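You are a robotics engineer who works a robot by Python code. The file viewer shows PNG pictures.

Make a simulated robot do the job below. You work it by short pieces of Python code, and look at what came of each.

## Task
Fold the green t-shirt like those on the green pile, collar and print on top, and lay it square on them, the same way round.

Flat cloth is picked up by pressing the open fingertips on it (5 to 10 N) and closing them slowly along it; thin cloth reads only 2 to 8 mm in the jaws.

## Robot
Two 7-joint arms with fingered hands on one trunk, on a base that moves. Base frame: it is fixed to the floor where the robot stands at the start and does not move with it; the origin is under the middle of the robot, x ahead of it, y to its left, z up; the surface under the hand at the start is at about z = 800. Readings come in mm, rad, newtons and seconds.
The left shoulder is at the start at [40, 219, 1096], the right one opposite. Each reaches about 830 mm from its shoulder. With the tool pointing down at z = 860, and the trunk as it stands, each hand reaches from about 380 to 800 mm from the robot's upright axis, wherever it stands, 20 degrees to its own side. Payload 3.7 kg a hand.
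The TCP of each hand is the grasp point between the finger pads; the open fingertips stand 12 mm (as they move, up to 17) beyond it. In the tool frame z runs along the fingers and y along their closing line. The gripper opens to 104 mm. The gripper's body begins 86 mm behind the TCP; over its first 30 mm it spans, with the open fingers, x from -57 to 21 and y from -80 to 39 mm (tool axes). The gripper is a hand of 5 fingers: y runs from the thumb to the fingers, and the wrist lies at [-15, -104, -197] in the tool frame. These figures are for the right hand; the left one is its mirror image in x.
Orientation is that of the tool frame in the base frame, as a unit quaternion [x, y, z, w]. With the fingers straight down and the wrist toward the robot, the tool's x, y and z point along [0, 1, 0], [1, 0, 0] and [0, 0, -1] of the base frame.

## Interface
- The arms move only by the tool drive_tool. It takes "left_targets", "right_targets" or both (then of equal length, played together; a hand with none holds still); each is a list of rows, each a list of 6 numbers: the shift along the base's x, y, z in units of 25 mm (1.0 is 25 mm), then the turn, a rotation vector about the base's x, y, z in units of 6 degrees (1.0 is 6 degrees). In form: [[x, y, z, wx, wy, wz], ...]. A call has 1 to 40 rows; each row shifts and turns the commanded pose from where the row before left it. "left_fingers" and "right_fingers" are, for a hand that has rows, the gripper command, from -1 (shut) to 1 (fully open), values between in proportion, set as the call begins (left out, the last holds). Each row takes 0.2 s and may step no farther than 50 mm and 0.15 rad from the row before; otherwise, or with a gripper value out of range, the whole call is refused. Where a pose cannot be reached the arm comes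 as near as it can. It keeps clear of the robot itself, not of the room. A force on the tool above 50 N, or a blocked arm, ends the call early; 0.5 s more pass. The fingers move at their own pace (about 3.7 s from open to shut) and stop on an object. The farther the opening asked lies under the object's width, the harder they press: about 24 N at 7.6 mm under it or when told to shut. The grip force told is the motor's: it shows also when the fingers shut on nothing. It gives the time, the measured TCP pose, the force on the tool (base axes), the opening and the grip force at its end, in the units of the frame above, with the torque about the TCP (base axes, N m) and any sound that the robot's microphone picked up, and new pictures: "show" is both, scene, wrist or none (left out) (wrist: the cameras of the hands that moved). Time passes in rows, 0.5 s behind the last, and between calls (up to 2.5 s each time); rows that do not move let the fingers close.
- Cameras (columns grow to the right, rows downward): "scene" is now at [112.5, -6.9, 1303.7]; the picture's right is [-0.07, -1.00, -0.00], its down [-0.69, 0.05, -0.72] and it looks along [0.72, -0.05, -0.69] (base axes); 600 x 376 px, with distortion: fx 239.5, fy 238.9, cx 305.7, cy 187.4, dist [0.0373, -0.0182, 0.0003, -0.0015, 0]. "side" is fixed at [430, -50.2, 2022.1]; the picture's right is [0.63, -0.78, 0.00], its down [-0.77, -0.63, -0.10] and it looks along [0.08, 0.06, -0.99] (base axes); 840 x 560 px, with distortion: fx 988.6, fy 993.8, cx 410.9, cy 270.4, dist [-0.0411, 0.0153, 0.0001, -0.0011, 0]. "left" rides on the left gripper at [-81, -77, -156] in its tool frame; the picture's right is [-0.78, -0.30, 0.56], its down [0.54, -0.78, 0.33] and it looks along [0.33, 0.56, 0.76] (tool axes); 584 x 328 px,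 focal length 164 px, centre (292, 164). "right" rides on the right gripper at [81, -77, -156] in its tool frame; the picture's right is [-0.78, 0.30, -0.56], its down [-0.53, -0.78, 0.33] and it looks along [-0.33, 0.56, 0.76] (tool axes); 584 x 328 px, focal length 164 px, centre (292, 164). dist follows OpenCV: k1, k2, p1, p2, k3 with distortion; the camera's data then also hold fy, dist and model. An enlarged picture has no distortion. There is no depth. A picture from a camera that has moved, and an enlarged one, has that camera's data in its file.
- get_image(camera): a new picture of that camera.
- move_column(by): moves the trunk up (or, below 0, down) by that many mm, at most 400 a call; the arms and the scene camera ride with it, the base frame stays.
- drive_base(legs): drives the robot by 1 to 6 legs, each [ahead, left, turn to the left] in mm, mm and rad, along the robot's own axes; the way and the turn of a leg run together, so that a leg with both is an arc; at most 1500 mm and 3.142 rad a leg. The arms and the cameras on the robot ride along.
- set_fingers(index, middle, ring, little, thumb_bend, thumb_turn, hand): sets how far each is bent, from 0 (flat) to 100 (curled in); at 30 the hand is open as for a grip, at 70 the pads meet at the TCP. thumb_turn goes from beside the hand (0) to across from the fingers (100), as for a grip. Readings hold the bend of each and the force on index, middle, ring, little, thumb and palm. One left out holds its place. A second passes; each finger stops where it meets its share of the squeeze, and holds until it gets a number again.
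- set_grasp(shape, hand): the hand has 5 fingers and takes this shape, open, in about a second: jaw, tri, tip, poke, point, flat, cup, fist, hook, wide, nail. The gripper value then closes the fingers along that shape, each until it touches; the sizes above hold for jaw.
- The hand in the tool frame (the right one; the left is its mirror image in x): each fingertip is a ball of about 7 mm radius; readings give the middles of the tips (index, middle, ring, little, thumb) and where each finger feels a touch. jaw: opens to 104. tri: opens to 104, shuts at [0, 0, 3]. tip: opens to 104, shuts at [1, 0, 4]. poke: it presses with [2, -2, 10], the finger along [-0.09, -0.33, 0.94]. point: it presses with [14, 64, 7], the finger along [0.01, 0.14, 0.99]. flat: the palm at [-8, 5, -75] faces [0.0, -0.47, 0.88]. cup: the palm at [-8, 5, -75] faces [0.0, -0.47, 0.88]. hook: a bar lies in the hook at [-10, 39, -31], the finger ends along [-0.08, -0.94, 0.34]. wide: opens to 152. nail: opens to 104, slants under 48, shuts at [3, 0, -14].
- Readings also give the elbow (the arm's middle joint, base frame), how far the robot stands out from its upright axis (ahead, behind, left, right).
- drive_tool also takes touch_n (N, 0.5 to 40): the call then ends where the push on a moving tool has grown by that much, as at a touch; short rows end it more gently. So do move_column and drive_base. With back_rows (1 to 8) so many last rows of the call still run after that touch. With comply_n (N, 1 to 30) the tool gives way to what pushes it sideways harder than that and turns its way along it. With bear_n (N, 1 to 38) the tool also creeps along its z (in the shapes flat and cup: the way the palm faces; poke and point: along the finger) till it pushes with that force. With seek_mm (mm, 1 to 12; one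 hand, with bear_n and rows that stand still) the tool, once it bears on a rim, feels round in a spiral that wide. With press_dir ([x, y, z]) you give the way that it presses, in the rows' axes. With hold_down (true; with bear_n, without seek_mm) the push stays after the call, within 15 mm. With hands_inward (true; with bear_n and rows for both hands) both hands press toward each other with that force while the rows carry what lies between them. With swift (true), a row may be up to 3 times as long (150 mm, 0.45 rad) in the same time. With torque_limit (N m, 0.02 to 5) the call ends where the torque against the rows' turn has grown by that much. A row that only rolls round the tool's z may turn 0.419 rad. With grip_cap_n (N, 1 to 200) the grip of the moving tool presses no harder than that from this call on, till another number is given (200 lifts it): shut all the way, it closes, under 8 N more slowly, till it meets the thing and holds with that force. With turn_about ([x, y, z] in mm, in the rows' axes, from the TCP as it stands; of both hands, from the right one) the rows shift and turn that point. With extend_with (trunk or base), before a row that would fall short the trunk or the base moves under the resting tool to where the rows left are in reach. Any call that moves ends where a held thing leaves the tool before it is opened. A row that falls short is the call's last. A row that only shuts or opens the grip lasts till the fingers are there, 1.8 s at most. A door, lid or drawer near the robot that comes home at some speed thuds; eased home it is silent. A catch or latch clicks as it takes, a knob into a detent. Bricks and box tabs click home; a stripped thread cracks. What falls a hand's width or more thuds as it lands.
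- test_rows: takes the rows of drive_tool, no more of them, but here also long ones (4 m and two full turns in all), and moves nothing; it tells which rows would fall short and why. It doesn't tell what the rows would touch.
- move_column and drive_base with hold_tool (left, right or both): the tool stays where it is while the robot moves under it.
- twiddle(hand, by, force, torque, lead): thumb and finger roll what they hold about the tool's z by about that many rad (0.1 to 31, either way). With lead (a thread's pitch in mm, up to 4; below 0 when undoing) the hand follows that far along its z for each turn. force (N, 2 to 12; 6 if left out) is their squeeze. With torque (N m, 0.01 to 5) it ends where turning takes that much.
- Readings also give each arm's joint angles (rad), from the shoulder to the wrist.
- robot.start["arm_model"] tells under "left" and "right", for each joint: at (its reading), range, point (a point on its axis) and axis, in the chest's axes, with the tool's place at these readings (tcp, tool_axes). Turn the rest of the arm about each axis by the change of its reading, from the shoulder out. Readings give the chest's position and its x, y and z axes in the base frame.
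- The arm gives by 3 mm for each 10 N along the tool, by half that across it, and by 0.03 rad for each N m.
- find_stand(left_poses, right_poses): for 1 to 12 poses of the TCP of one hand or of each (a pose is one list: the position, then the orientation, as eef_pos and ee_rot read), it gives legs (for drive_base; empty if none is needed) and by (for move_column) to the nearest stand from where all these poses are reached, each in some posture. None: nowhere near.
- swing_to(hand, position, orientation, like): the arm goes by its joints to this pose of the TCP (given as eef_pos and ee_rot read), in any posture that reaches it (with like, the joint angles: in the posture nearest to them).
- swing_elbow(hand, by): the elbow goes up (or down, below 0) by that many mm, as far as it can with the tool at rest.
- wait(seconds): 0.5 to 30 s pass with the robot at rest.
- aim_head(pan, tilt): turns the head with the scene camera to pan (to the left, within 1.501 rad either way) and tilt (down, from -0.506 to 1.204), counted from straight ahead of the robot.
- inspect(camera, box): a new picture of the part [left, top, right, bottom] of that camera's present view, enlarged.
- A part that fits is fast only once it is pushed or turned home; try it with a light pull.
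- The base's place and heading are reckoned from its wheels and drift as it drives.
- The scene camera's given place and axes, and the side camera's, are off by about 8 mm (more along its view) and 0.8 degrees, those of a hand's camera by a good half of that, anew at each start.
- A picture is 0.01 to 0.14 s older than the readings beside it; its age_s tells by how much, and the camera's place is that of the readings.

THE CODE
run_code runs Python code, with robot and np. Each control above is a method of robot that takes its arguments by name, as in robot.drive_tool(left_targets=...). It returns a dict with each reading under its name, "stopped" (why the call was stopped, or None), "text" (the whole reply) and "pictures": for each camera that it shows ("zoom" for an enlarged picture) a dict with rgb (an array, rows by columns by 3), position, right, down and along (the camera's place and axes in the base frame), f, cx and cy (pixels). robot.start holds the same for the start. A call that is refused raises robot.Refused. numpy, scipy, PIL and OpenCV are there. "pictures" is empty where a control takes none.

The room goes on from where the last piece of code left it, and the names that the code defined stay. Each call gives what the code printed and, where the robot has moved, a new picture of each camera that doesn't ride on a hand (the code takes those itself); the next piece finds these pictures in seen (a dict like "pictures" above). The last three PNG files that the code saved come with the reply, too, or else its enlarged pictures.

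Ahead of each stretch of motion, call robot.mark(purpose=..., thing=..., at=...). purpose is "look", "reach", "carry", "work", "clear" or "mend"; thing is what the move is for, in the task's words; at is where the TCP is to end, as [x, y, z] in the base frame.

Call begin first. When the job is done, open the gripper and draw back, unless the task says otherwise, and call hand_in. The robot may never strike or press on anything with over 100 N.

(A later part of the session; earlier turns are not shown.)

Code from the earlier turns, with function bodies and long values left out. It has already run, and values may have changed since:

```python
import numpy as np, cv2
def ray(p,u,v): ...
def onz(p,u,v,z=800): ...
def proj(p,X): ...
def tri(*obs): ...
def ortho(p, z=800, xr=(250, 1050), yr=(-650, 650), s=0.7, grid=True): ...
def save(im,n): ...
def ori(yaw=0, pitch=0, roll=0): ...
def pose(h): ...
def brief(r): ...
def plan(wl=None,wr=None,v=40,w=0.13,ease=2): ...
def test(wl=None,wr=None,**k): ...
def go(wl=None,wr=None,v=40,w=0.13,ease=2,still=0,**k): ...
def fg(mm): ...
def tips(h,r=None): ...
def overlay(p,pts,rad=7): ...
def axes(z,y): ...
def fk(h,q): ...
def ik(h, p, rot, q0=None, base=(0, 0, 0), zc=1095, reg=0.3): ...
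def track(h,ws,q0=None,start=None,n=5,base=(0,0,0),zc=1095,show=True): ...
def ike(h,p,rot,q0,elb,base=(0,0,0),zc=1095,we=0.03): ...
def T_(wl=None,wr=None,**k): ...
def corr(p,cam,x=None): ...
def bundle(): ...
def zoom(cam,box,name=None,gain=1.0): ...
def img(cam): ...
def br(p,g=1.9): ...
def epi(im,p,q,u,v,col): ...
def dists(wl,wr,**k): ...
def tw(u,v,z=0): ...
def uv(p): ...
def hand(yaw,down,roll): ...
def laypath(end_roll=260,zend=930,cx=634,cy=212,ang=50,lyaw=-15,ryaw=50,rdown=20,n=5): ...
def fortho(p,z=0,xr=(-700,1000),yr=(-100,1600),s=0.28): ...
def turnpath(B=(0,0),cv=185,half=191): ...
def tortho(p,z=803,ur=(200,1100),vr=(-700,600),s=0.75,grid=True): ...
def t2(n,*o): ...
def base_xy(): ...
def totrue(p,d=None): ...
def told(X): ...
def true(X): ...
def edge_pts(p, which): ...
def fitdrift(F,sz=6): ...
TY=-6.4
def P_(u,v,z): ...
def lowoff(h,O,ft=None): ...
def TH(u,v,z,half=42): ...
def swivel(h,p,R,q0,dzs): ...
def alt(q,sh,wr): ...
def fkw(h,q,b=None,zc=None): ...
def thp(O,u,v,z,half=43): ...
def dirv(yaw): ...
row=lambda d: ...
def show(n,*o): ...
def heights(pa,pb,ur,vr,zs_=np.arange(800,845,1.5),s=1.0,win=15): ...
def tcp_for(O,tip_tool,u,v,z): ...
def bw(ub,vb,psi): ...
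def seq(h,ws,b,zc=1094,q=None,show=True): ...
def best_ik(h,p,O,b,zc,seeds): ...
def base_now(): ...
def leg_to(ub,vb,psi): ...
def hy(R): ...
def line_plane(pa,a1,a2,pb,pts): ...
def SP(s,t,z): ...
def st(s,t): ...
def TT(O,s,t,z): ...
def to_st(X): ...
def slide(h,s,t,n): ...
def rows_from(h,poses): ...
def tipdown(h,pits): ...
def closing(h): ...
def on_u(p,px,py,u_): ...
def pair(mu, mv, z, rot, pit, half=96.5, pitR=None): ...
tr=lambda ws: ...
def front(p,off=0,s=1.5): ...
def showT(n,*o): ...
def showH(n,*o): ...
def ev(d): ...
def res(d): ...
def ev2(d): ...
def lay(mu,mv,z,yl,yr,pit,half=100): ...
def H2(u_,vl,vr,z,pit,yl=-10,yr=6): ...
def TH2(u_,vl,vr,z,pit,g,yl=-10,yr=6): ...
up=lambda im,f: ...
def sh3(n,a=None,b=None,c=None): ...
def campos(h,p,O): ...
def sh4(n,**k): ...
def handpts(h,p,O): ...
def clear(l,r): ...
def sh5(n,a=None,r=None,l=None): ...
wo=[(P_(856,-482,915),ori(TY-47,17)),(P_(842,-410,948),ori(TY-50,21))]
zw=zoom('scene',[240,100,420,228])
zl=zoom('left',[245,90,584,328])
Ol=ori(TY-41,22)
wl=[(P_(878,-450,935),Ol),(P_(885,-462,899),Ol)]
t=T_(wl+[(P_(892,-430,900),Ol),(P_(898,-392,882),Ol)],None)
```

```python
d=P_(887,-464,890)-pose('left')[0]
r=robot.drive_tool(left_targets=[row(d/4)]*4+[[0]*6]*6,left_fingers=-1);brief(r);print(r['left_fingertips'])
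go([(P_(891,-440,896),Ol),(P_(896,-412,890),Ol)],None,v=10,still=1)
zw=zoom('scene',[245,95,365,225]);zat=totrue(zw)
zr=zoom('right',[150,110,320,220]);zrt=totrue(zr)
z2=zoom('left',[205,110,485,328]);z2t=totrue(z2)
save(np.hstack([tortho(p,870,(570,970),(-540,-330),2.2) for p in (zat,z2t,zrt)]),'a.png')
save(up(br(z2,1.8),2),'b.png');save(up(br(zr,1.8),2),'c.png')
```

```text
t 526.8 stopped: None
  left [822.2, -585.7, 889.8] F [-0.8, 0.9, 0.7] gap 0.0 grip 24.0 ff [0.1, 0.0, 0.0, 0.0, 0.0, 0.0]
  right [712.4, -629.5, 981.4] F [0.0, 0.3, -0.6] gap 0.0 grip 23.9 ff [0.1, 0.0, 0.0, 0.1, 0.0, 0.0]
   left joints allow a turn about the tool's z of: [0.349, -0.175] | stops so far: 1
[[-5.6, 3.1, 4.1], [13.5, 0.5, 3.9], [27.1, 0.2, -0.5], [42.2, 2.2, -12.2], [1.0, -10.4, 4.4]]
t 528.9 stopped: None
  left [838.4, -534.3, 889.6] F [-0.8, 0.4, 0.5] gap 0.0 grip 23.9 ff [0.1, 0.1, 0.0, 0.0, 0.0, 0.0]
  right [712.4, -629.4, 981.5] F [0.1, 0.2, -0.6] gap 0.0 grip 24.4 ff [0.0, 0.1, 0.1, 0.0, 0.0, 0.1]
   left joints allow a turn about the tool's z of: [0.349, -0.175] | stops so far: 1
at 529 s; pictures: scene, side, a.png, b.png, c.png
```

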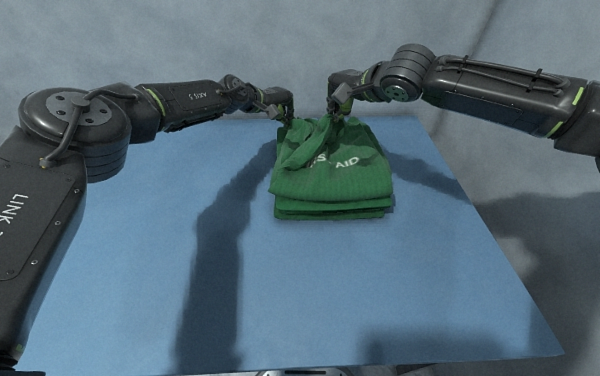

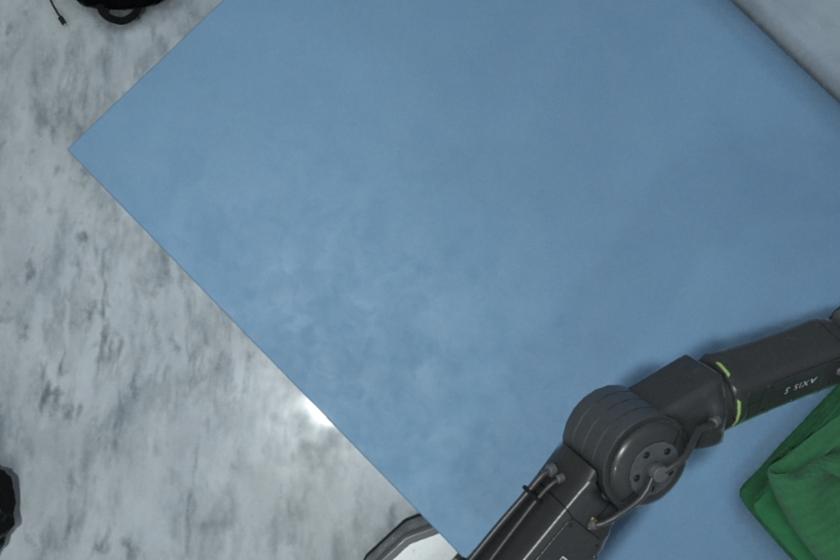

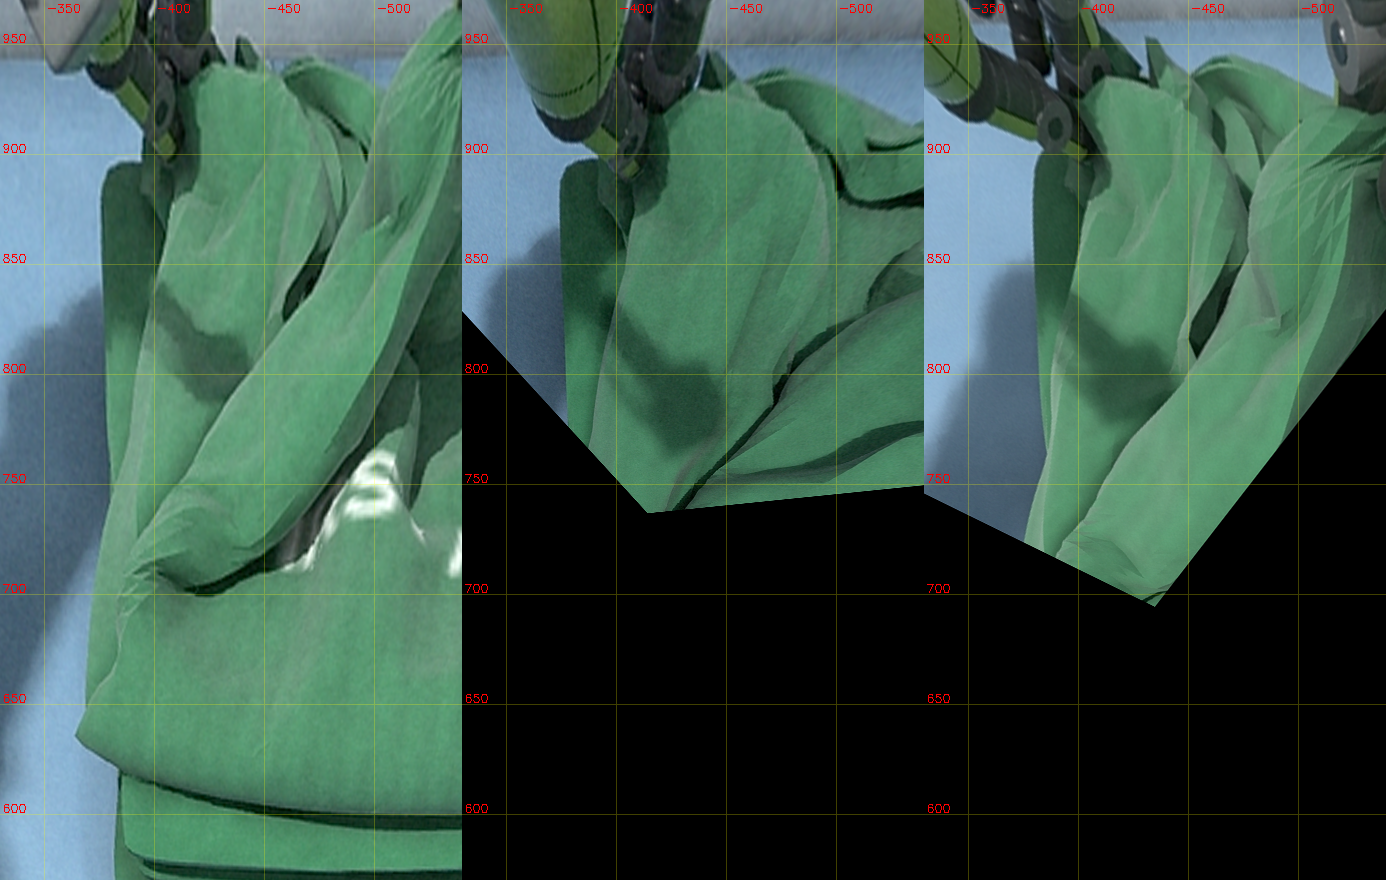

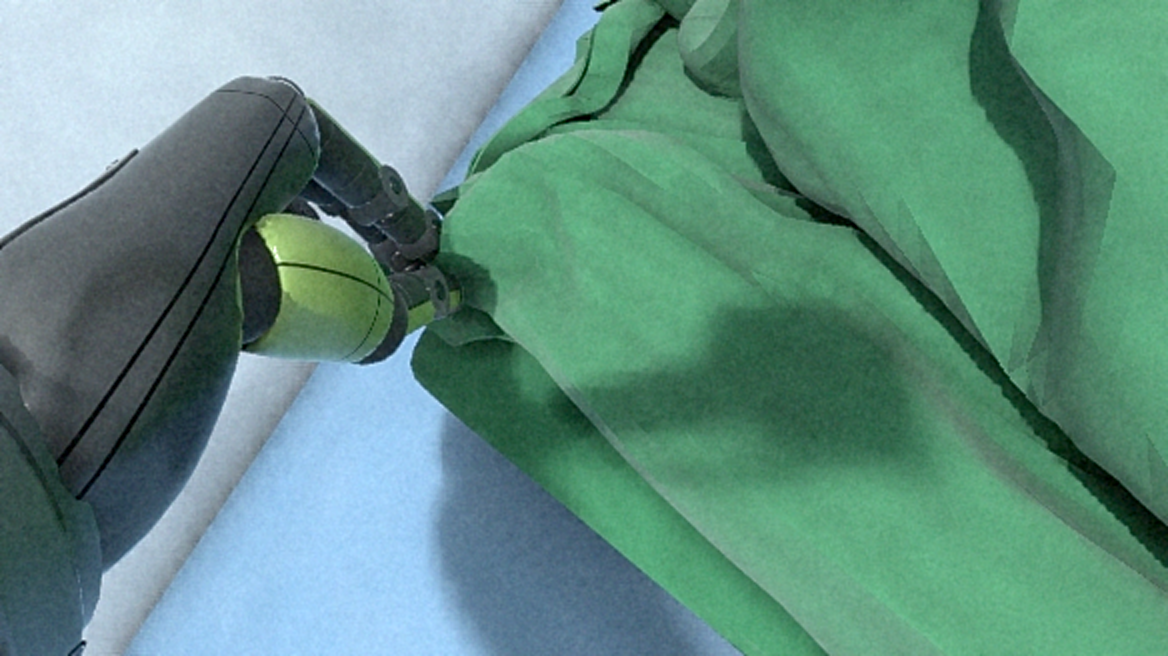

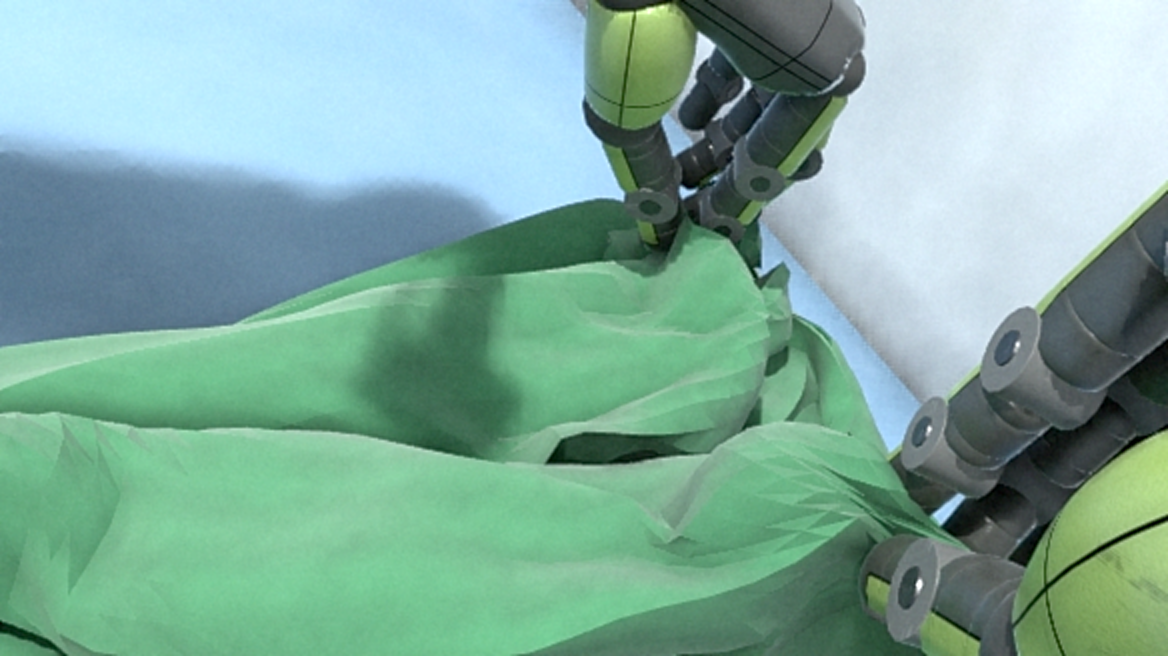

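```python
go([(P_(897,-395,886),Ol),(P_(896,-384,876),Ol)],None,v=8,still=1)
zw=zoom('scene',[245,95,365,225]);zat=totrue(zw)
zr=zoom('right',[150,110,320,220]);zrt=totrue(zr)
z2=zoom('left',[205,110,485,328]);z2t=totrue(z2)
save(np.hstack([tortho(p,870,(570,970),(-540,-330),2.2) for p in (zat,z2t,zrt)]),'a.png')
save(up(br(z2,1.8),2),'b.png');save(up(br(zr,1.8),2),'c.png')
```

```text
t 530.4 stopped: None
  left [842.0, -507.5, 878.1] F [-1.0, -0.5, 2.9] gap 0.0 grip 24.1 ff [0.0, 0.0, 0.0, 0.0, 0.0, 0.1]
  right [712.2, -629.5, 981.6] F [0.3, 0.3, -0.7] gap 0.0 grip 24.0 ff [0.0, 0.0, 0.1, 0.1, 0.0, 0.1]
   left joints allow a turn about the tool's z of: [0.349, -0.175] | stops so far: 1
at 530 s; pictures: scene, side, a.png, b.png, c.png
```

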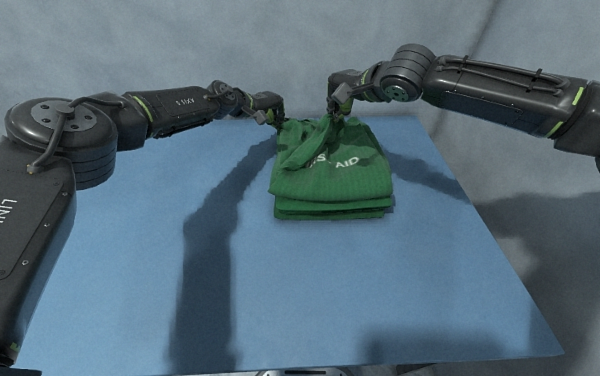

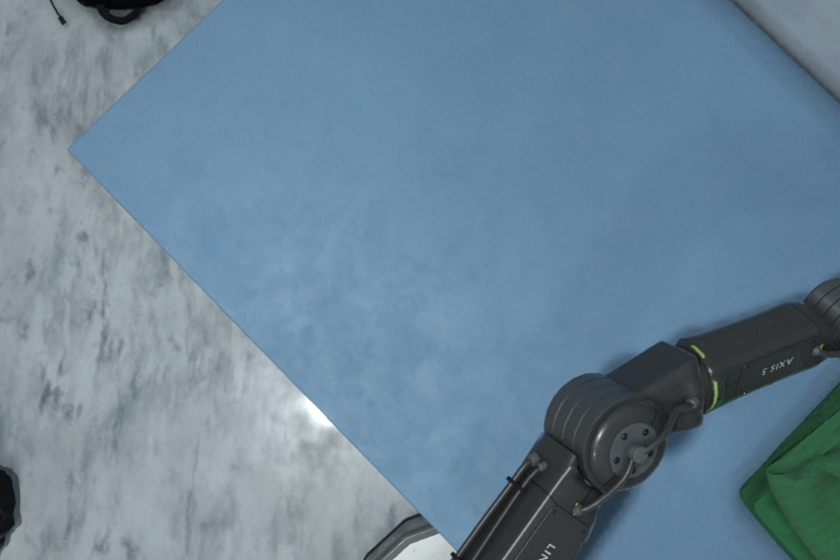

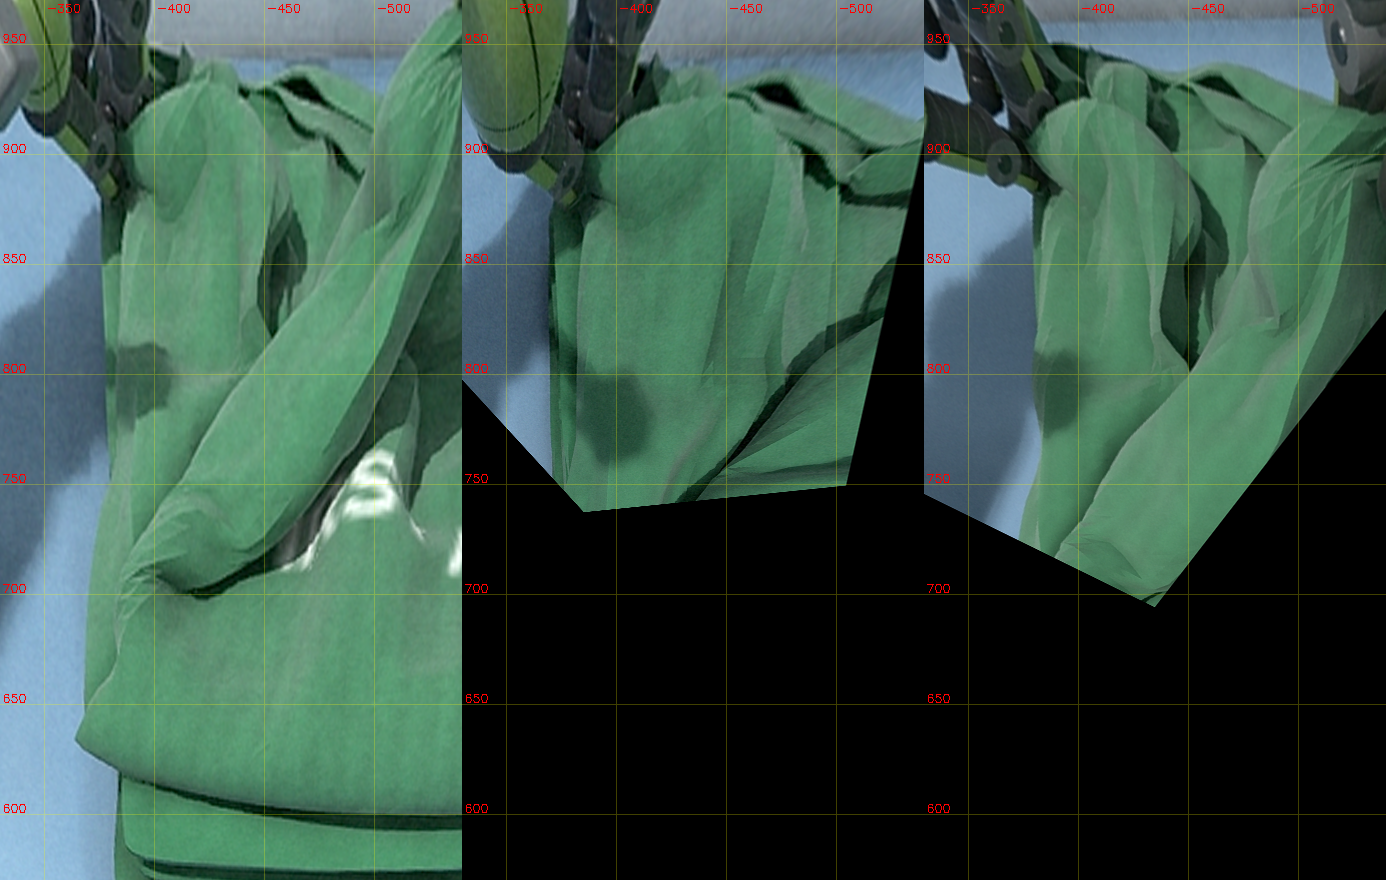

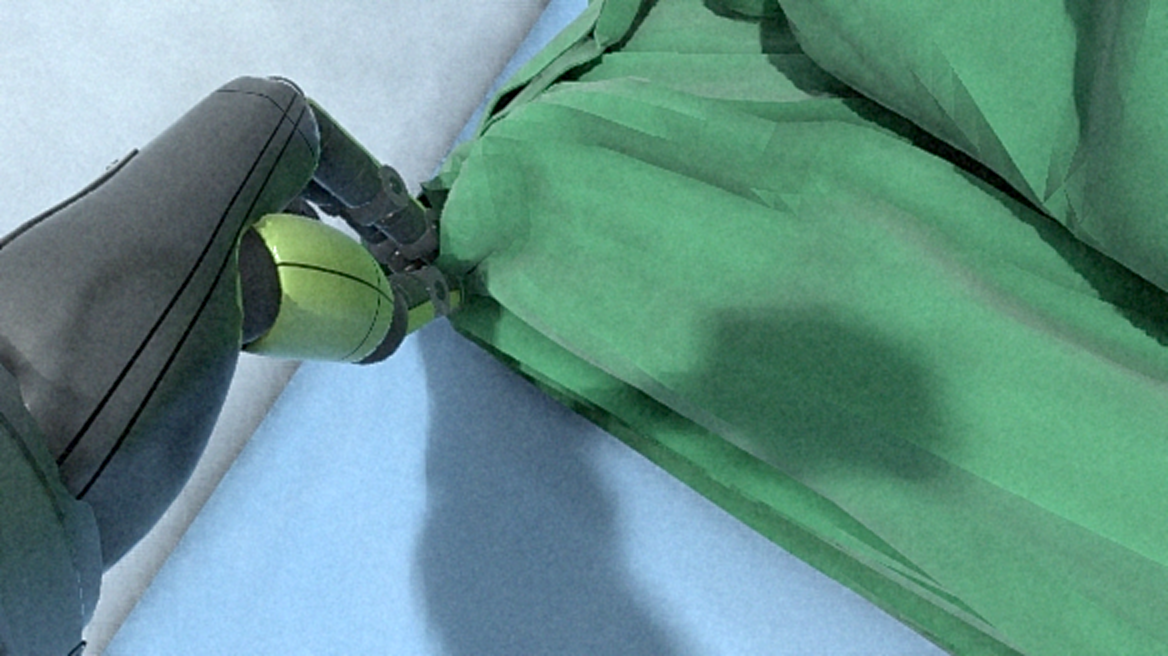

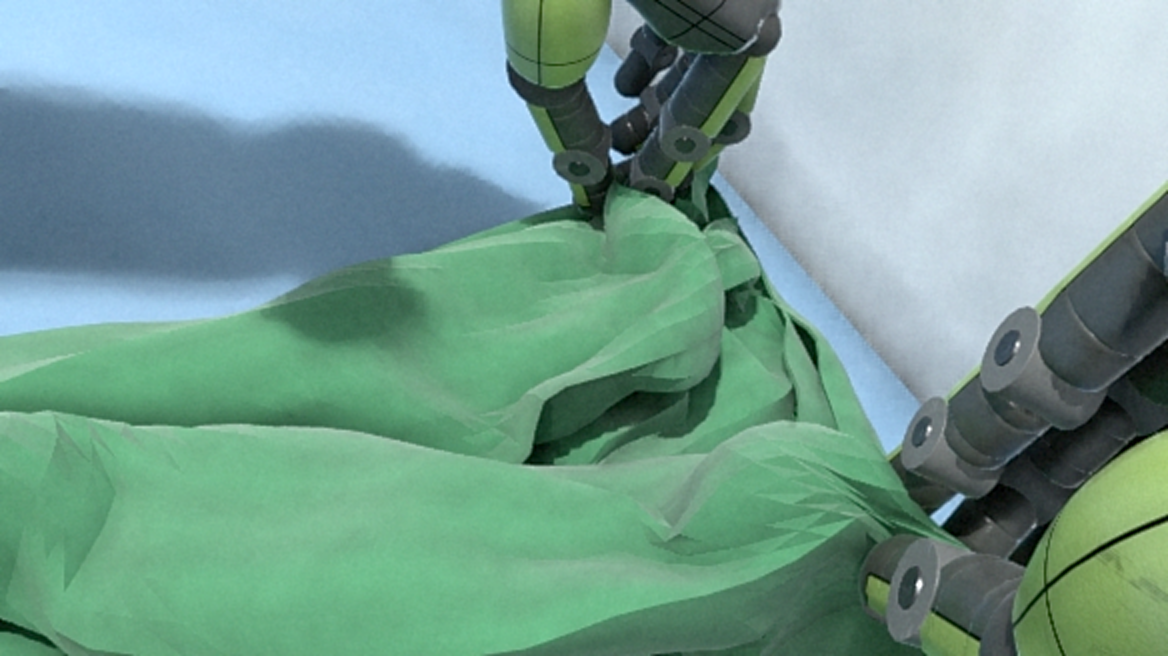

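```python
Oc=ori(TY-35,50)
wl=[(P_(760,-320,940),ori(TY-42,32)),(P_(650,-322,900),ori(TY-37,47)),(P_(622,-340,873),Oc)]
wr=[(P_(805,-490,995),ori(TY+25,21)),(P_(835,-445,995),ori(TY+25,23)),(P_(872,-418,962),ori(TY+25,27))]
robot.mark(purpose='clear',thing='far left corner of the green t-shirt',at=list(map(float,P_(885,-360,925))))
r=robot.drive_tool(left_targets=[[0]*6]*1+[row([0,0,2.5])]*4,left_fingers=fg(24));brief(r)
go([(P_(897,-380,908),Ol),(P_(870,-350,935),ori(TY-42,25))],None,v=18)
zr=zoom('right',[150,110,320,220]);zrt=totrue(zr);z2=zoom('left',[245,120,465,290]);z2t=totrue(z2);za=zoom('scene',[255,105,335,175]);zat=totrue(za)
t=T_(wl,wr);print([clear(a,b) for a,b in zip(wl,wr)])
save(up(br(zr,1.8),2),'a.png');save(up(br(z2,1.8),2),'b.png');save(up(br(za,1.8),2),'c.png')
```

```text
t 532.3 stopped: None
  left [842.2, -507.2, 885.9] F [-0.9, 0.3, 0.2] gap 24.4 grip 0.0 ff [0.0, 0.0, 0.1, 0.0, 0.1, 0.0]
  right [712.5, -629.2, 981.5] F [0.2, 0.3, -0.5] gap 0.0 grip 24.3 ff [0.0, 0.0, 0.0, 0.0, 0.0, 0.0]
   left joints allow a turn about the tool's z of: [0.349, -0.175] | stops so far: 1
t 534.3 stopped: None
  left [819.9, -469.8, 935.4] F [-1.0, 0.2, 0.7] gap 23.9 grip 0.1 ff [0.1, 0.0, 0.0, 0.0, 0.1, 0.1]
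  right [712.6, -629.1, 981.3] F [0.2, 0.5, -0.6] gap 0.0 grip 23.8 ff [0.0, 0.0, 0.0, 0.0, 0.1, 0.1]
   left joints allow a turn about the tool's z of: [0.698, -0.175] | stops so far: 1
10 10 every row is in reach
[(135, (np.int64(3), np.int64(0))), (151, (np.int64(5), np.int64(11))), (143, (np.int64(3), np.int64(11)))]
at 534 s; pictures: scene, side, a.png, b.png, c.png
```

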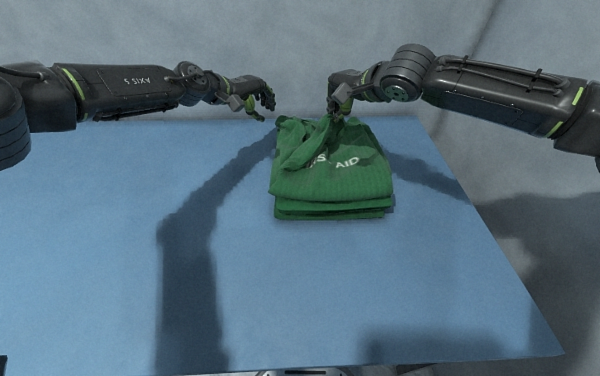

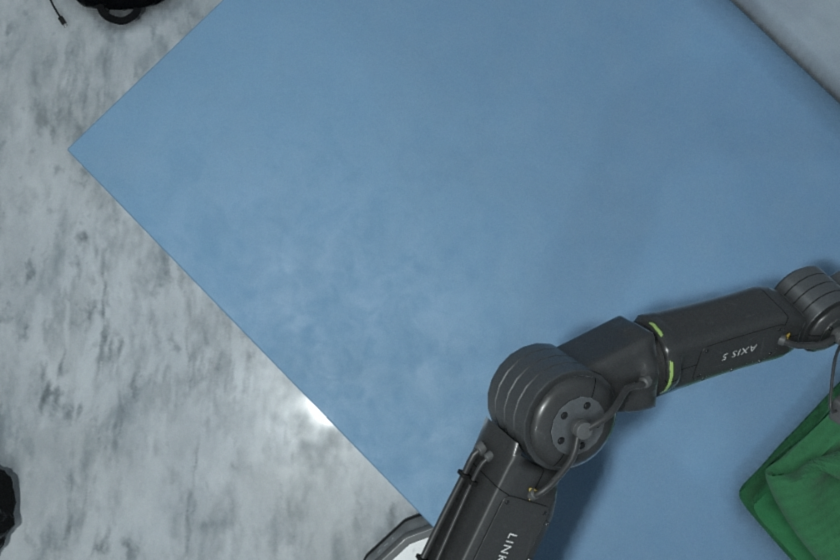

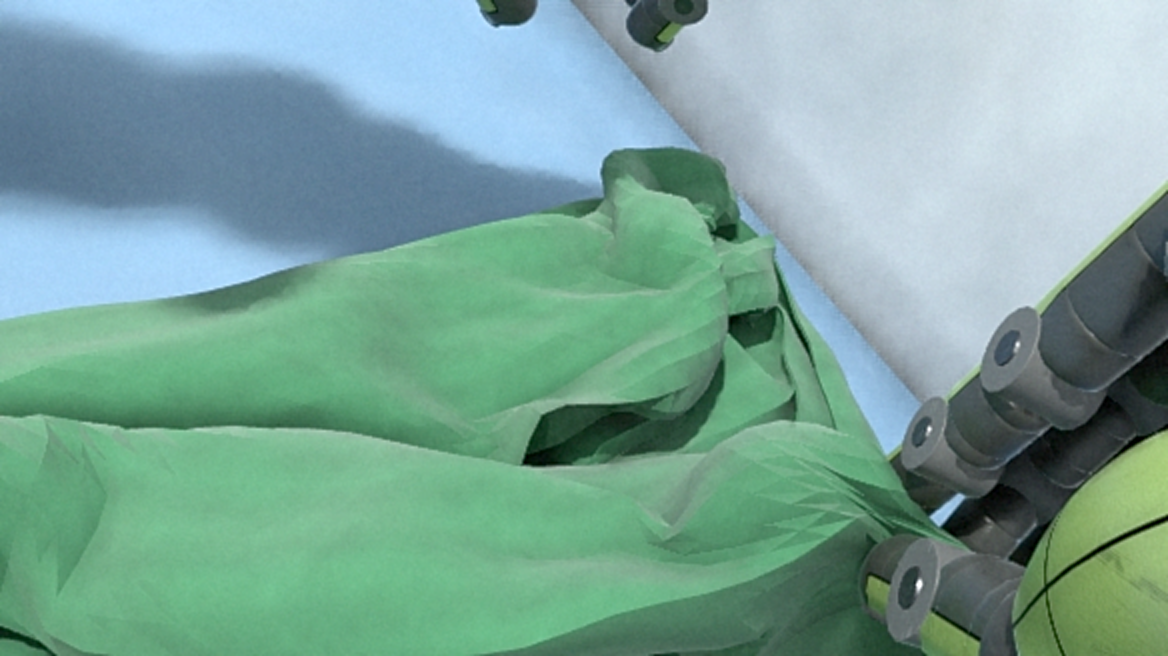

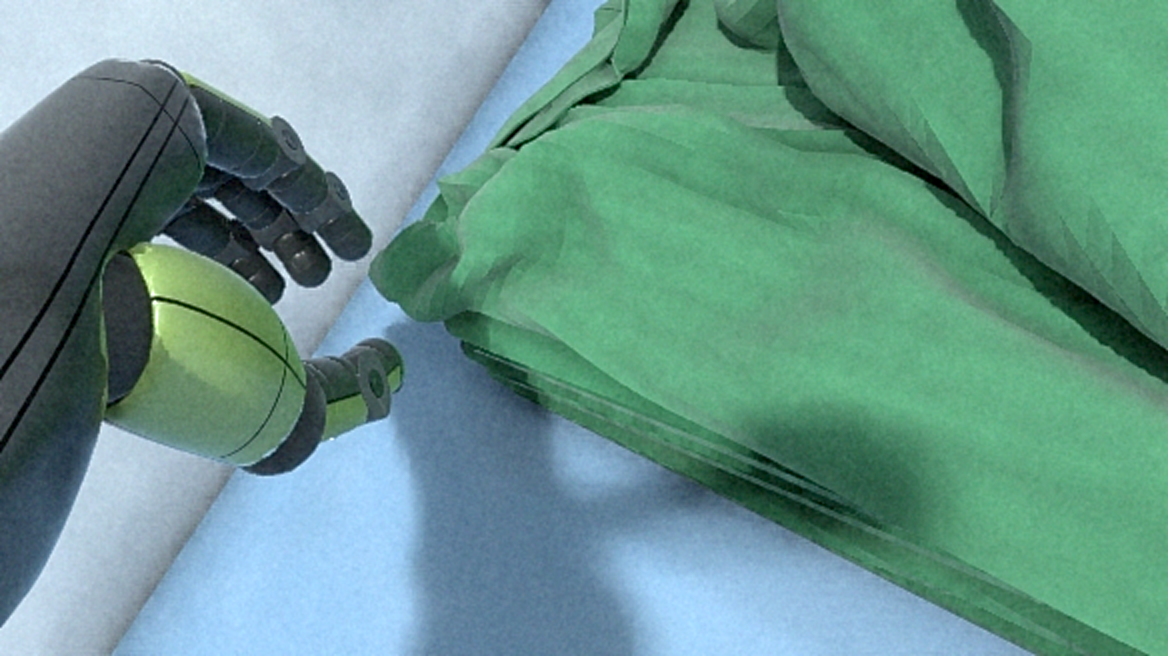

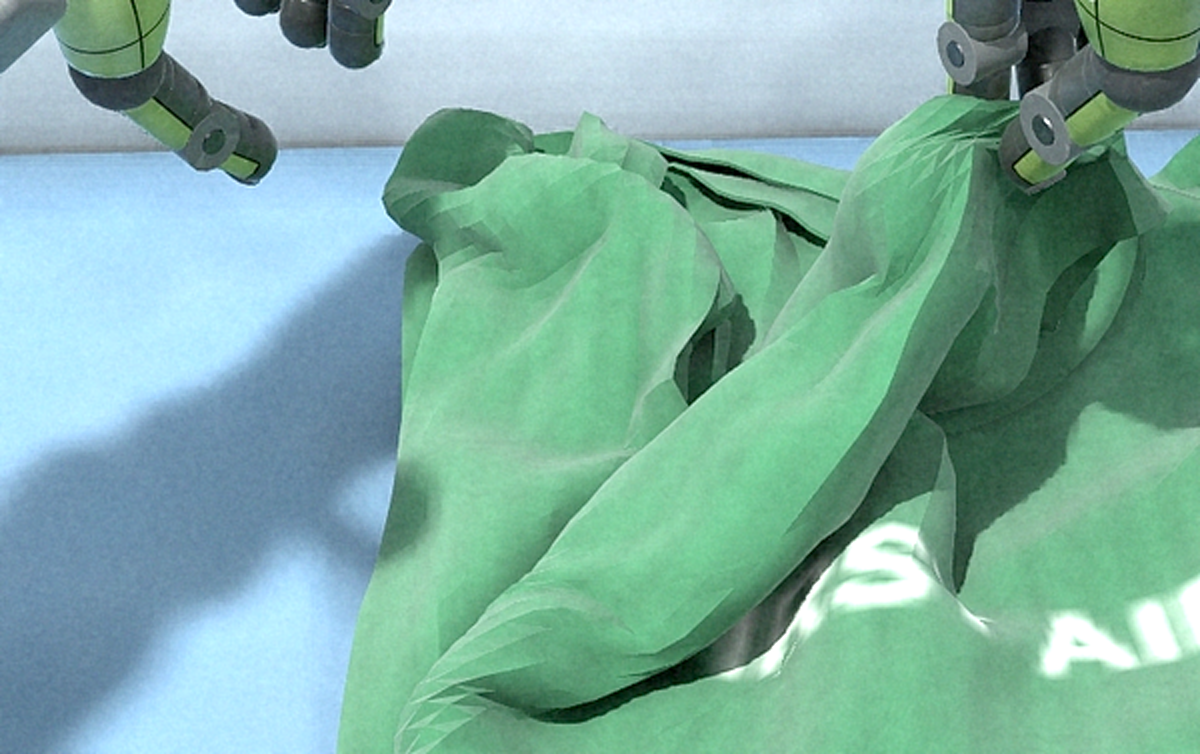

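```python
sh5('rim',(676,378),(541,414),None);sh5('rim2',(718,290),(690,392),None);sh5('ear',(585,113),(772,236),(440,182));sh5('pinch pt',(508,157),(620,180),None);sh5('far lobe',(445,109),(690,148),(372,268))
robot.mark(purpose='carry',thing='left shoulder of the green t-shirt',at=list(map(float,P_(890,-412,905))))
go(wl,wr,v=28,left_fingers=fg(40),still=1)
zw=zoom('scene',[240,90,420,228]);zat=totrue(zw)
zr=zoom('right',[60,110,380,310]);zrt=totrue(zr)
z2=zoom('left',[245,60,465,250]);z2t=totrue(z2)
save(up(br(zr,1.8),2),'a.png');save(up(br(z2,1.8),2),'b.png');save(up(br(zw,1.5),2),'c.png')
```

```text
rim [ 796.9 -448.4  893.2] [1.3 1.3]
rim2 [ 855.4 -460.7  879.3] [1.9 1.9]
ear [ 930.1 -426.1  887.5] [0.4 2.4 2.2]
pinch pt [ 838.3 -408.7  929.8] [0.7 0.7]
far lobe [ 936.4 -380.5  884.3] [5.2 2.5 2.9]
t 538.0 stopped: None
  left [577.6, -426.2, 872.4] F [-1.3, 0.7, 0.8] gap 38.6 grip 0.0 ff [0.1, 0.1, 0.0, 0.0, 0.0, 0.0]
  right [813.8, -538.2, 962.5] F [0.3, 0.0, -0.8] gap 0.0 grip 23.9 ff [0.0, 0.0, 0.1, 0.1, 0.0, 0.0]
   left joints allow a turn about the tool's z of: [1.396, -2.094] | right joints allow a turn about the tool's z of: [1.396, 0.0] | stops so far: 1
at 538 s; pictures: scene, side, a.png, b.png, c.png
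```

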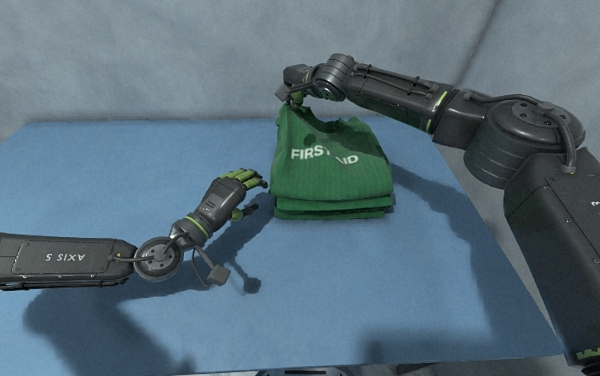

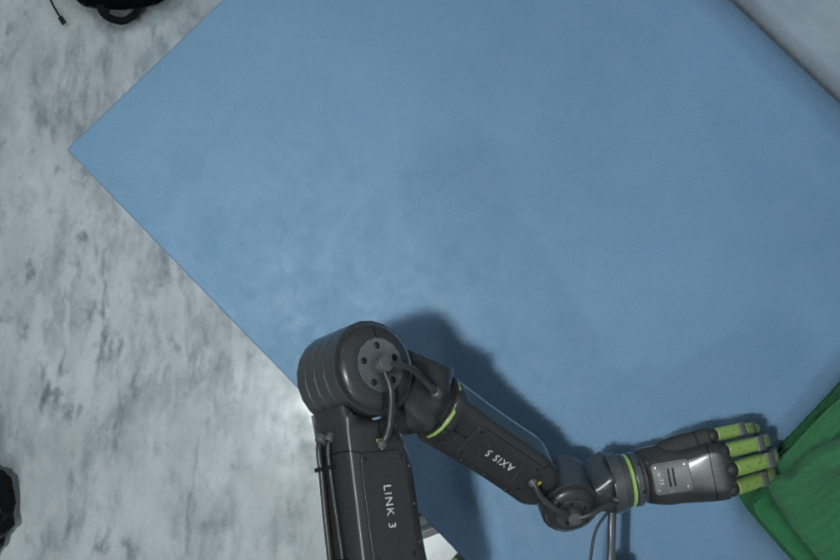

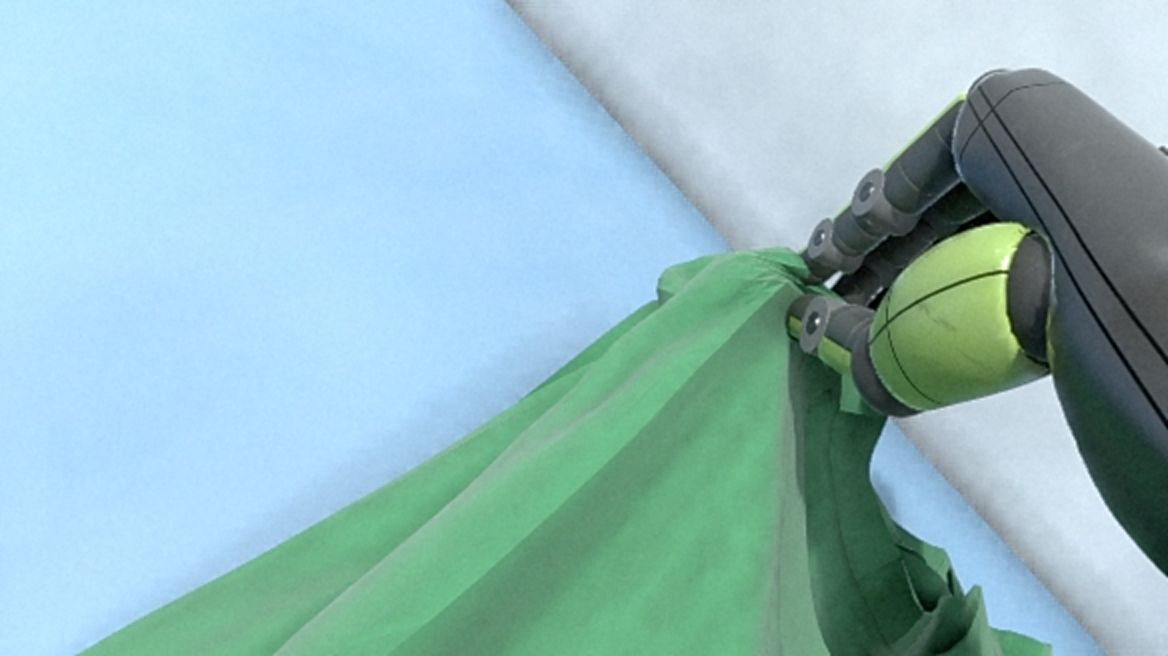

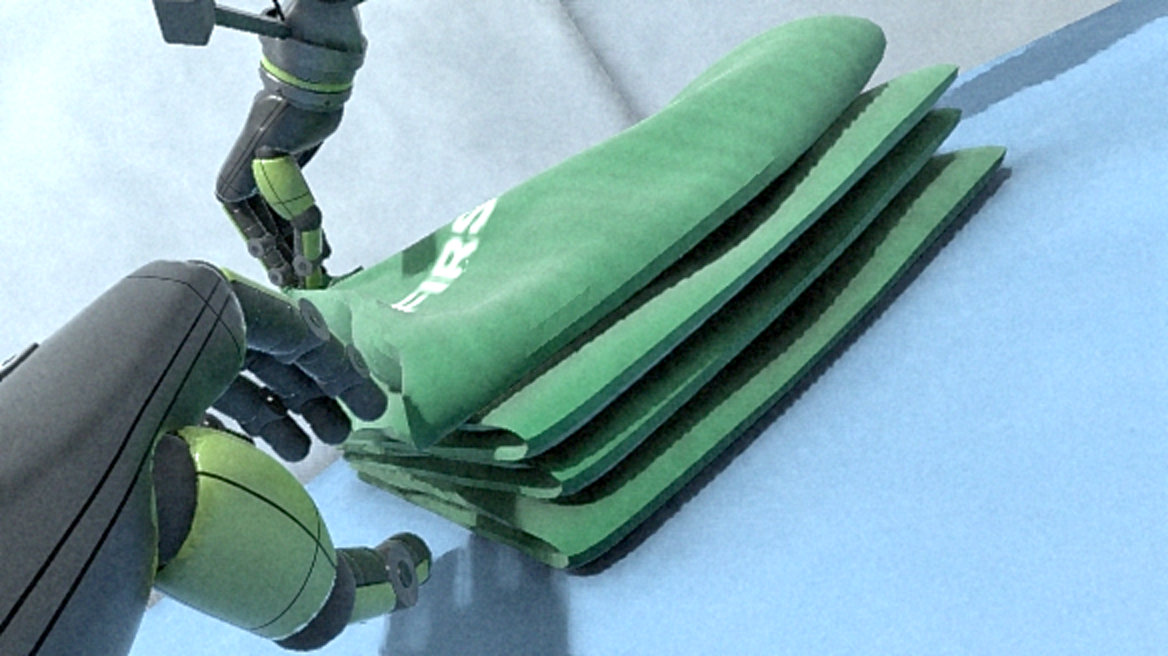

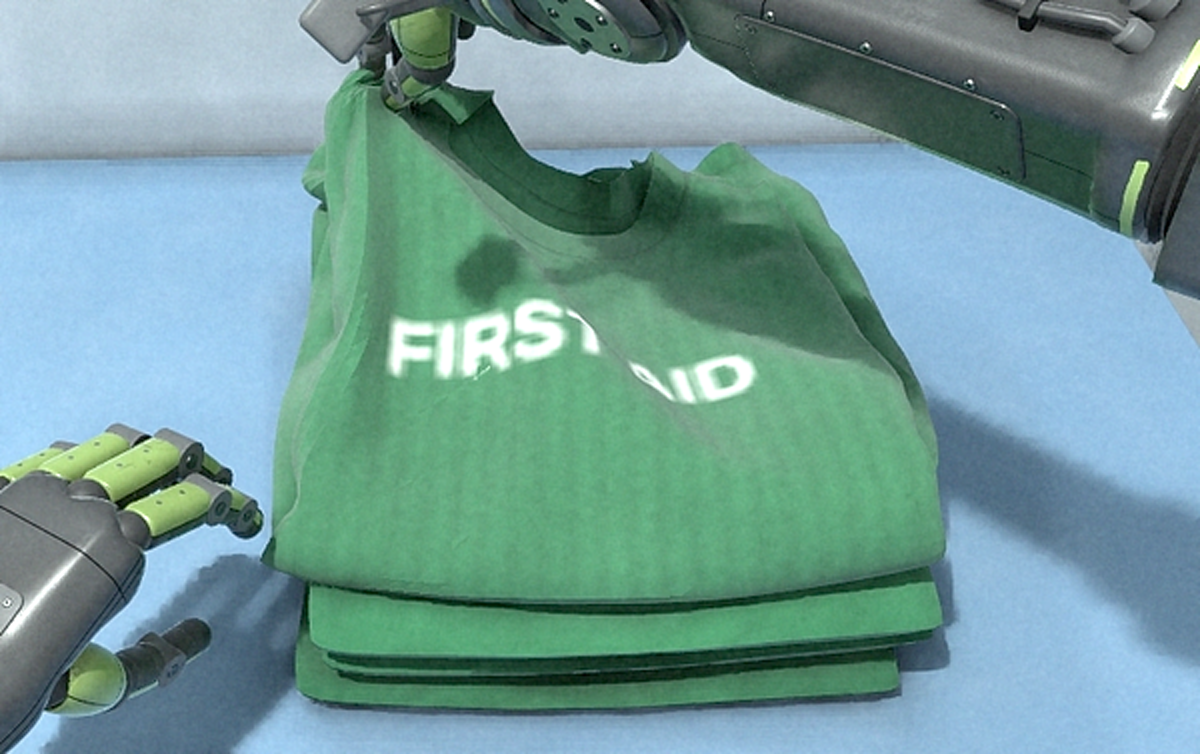

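```python
sh5('corner',(262,558),None,(423,447));sh5('upper edge',(295,500),None,(402,350))
X,e=tri((zat,131,279),(z2t,211.5,223.5));c=uv(X)
Or2=ori(TY+24,28)
wl=[(P_(c[0]+2,c[1]+6,877),Oc),(P_(c[0]+17,c[1]-8,876),Oc)]
wr=[(P_(877,-417,945),Or2),(P_(880,-416,928),Or2)]
t=T_(wl,wr)
robot.mark(purpose='mend',thing='near left corner of the green t-shirt',at=list(map(float,wl[-1][0])))
go(wl,wr,v=10,still=1)
print([uv(true(x)).round() for x in tips('left')])
zw=zoom('scene',[240,90,420,228]);zat=totrue(zw)
z2=zoom('left',[255,140,385,230]);z2t=totrue(z2)
save(up(br(z2,2),2),'b.png');save(up(br(zw,1.5),2),'c.png')
```

```text
corner [ 634.9 -363.4  864. ] [0.3 0.3]
upper edge [ 638.2 -379.8  896.8] [1.2 1.2]
2 2 every row is in reach
t 539.9 stopped: None
  left [602.4, -460.8, 876.5] F [-1.8, 0.9, 0.5] gap 38.6 grip 0.2 ff [0.1, 0.0, 0.1, 0.0, 0.0, 0.0]
  right [821.5, -536.6, 927.9] F [0.5, 0.3, -0.7] gap 0.0 grip 23.9 ff [0.0, 0.1, 0.0, 0.1, 0.0, 0.0]
   left joints allow a turn about the tool's z of: [1.571, -2.094] | right joints allow a turn about the tool's z of: [1.396, 0.0] | stops so far: 1
[array([ 667., -387.,  895.]), array([ 676., -373.,  894.]), array([ 683., -357.,  897.]), array([ 684., -341.,  907.]), array([ 639., -362.,  853.])]
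at 540 s; pictures: scene, side, b.png, c.png
```

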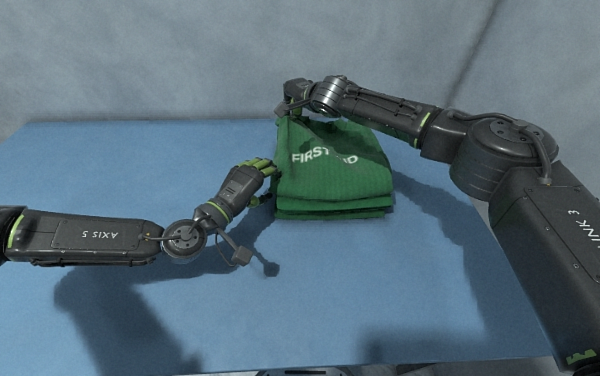

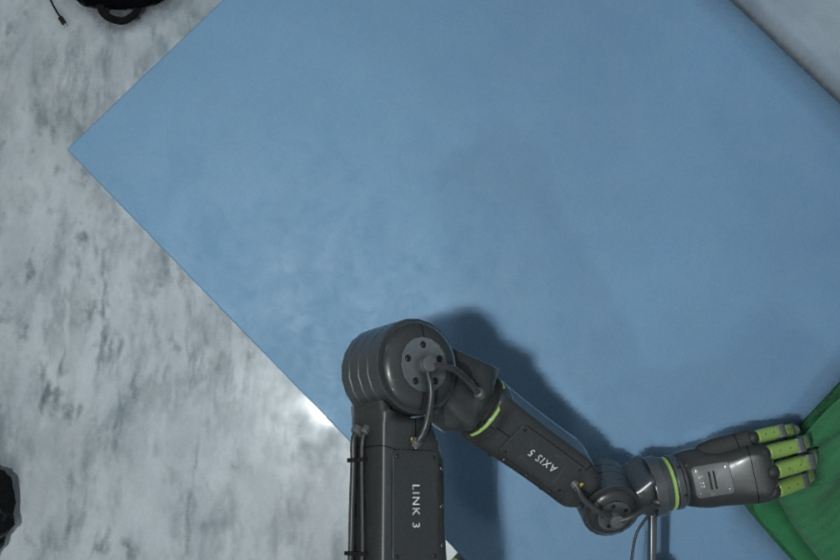

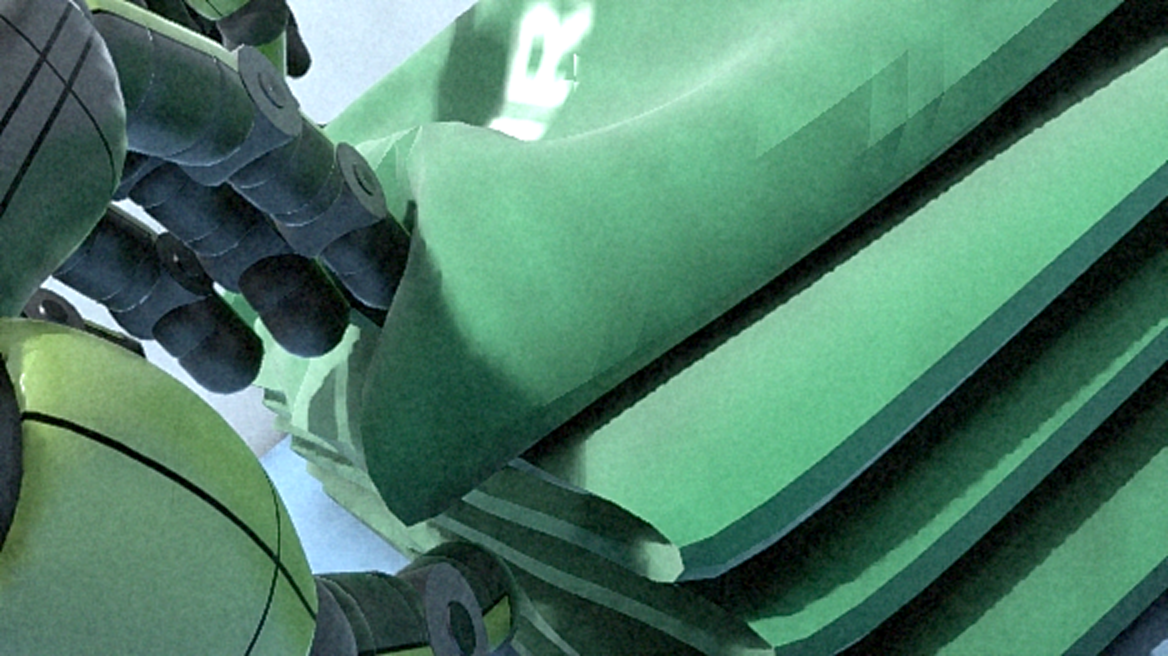

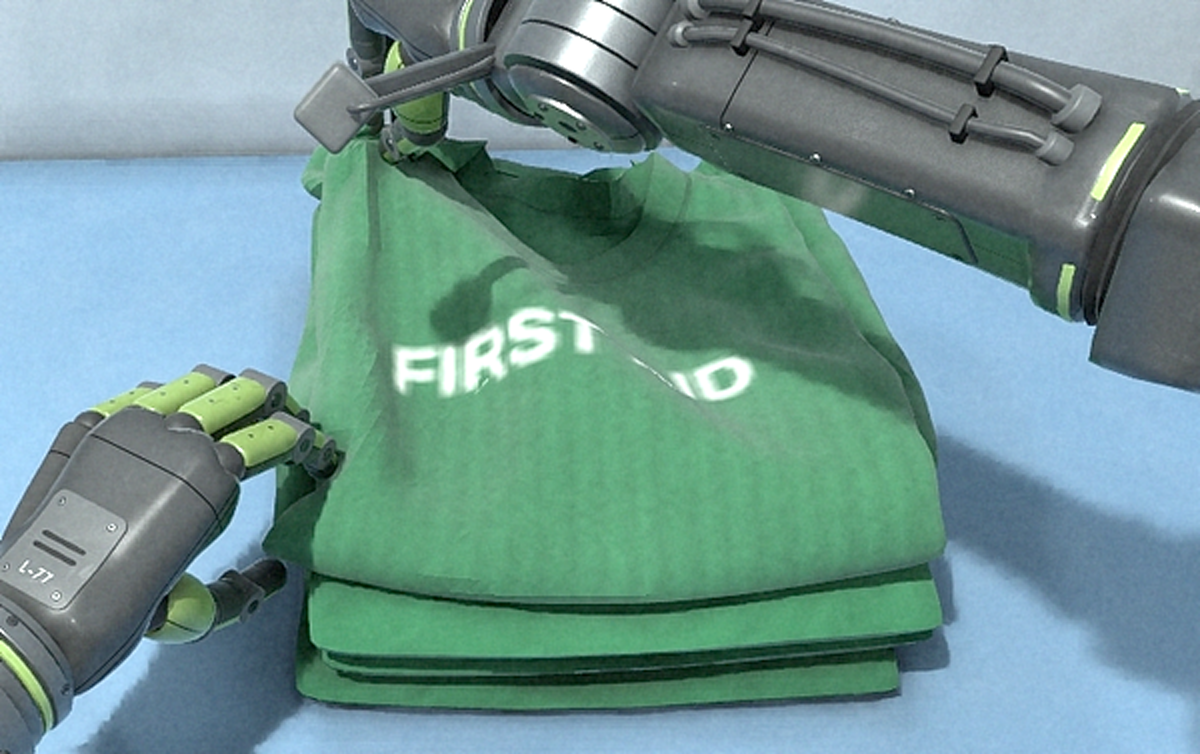

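```python
d=P_(650,-371,878)-pose('left')[0]
r=robot.drive_tool(left_targets=[row(d/3)]*3+[[0]*6]*6,left_fingers=-1);brief(r);print(r['left_fingertips'])
go([(P_(640,-375,882),ori(TY-31,49)),(P_(624,-383,882),ori(TY-28,48))],[(P_(879,-416,921),Or2),(P_(878,-416,914),Or2)],v=8,still=1)
zw=zoom('scene',[240,90,420,228]);zat=totrue(zw)
zr=zoom('right',[60,110,380,310]);zrt=totrue(zr)
save(tortho(zat,875,(560,980),(-710,-300),2),'a.png')
save(up(br(zr,1.8),2),'b.png');save(up(br(zw,1.5),2),'c.png')
```

```text
t 544.2 stopped: None
  left [599.6, -460.4, 877.9] F [-0.9, 0.8, 0.6] gap 0.0 grip 23.6 ff [0.1, 0.0, 0.0, 0.0, 0.1, 0.0]
  right [821.8, -536.7, 927.6] F [0.5, 0.2, -0.6] gap 0.0 grip 24.0 ff [0.0, 0.0, 0.0, 0.1, 0.0, 0.0]
   left joints allow a turn about the tool's z of: [1.571, -2.094] | stops so far: 1
[[-7.6, 6.1, 4.9], [10.2, 0.2, 2.6], [29.1, -1.1, 0.3], [41.9, 1.5, -13.1], [2.1, -3.6, 3.2]]
t 545.9 stopped: None
  left [573.1, -468.7, 881.3] F [-0.1, 0.6, 0.3] gap 0.0 grip 24.2 ff [0.0, 0.1, 0.0, 0.0, 0.1, 0.0]
  right [819.8, -536.2, 914.1] F [0.2, 0.3, -0.4] gap 0.0 grip 23.8 ff [0.0, 0.0, 0.0, 0.0, 0.0, 0.0]
   left joints allow a turn about the tool's z of: [5.411, -1.92] | right joints allow a turn about the tool's z of: [1.396, 0.0] | stops so far: 1
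at 546 s; pictures: scene, side, a.png, b.png, c.png
```

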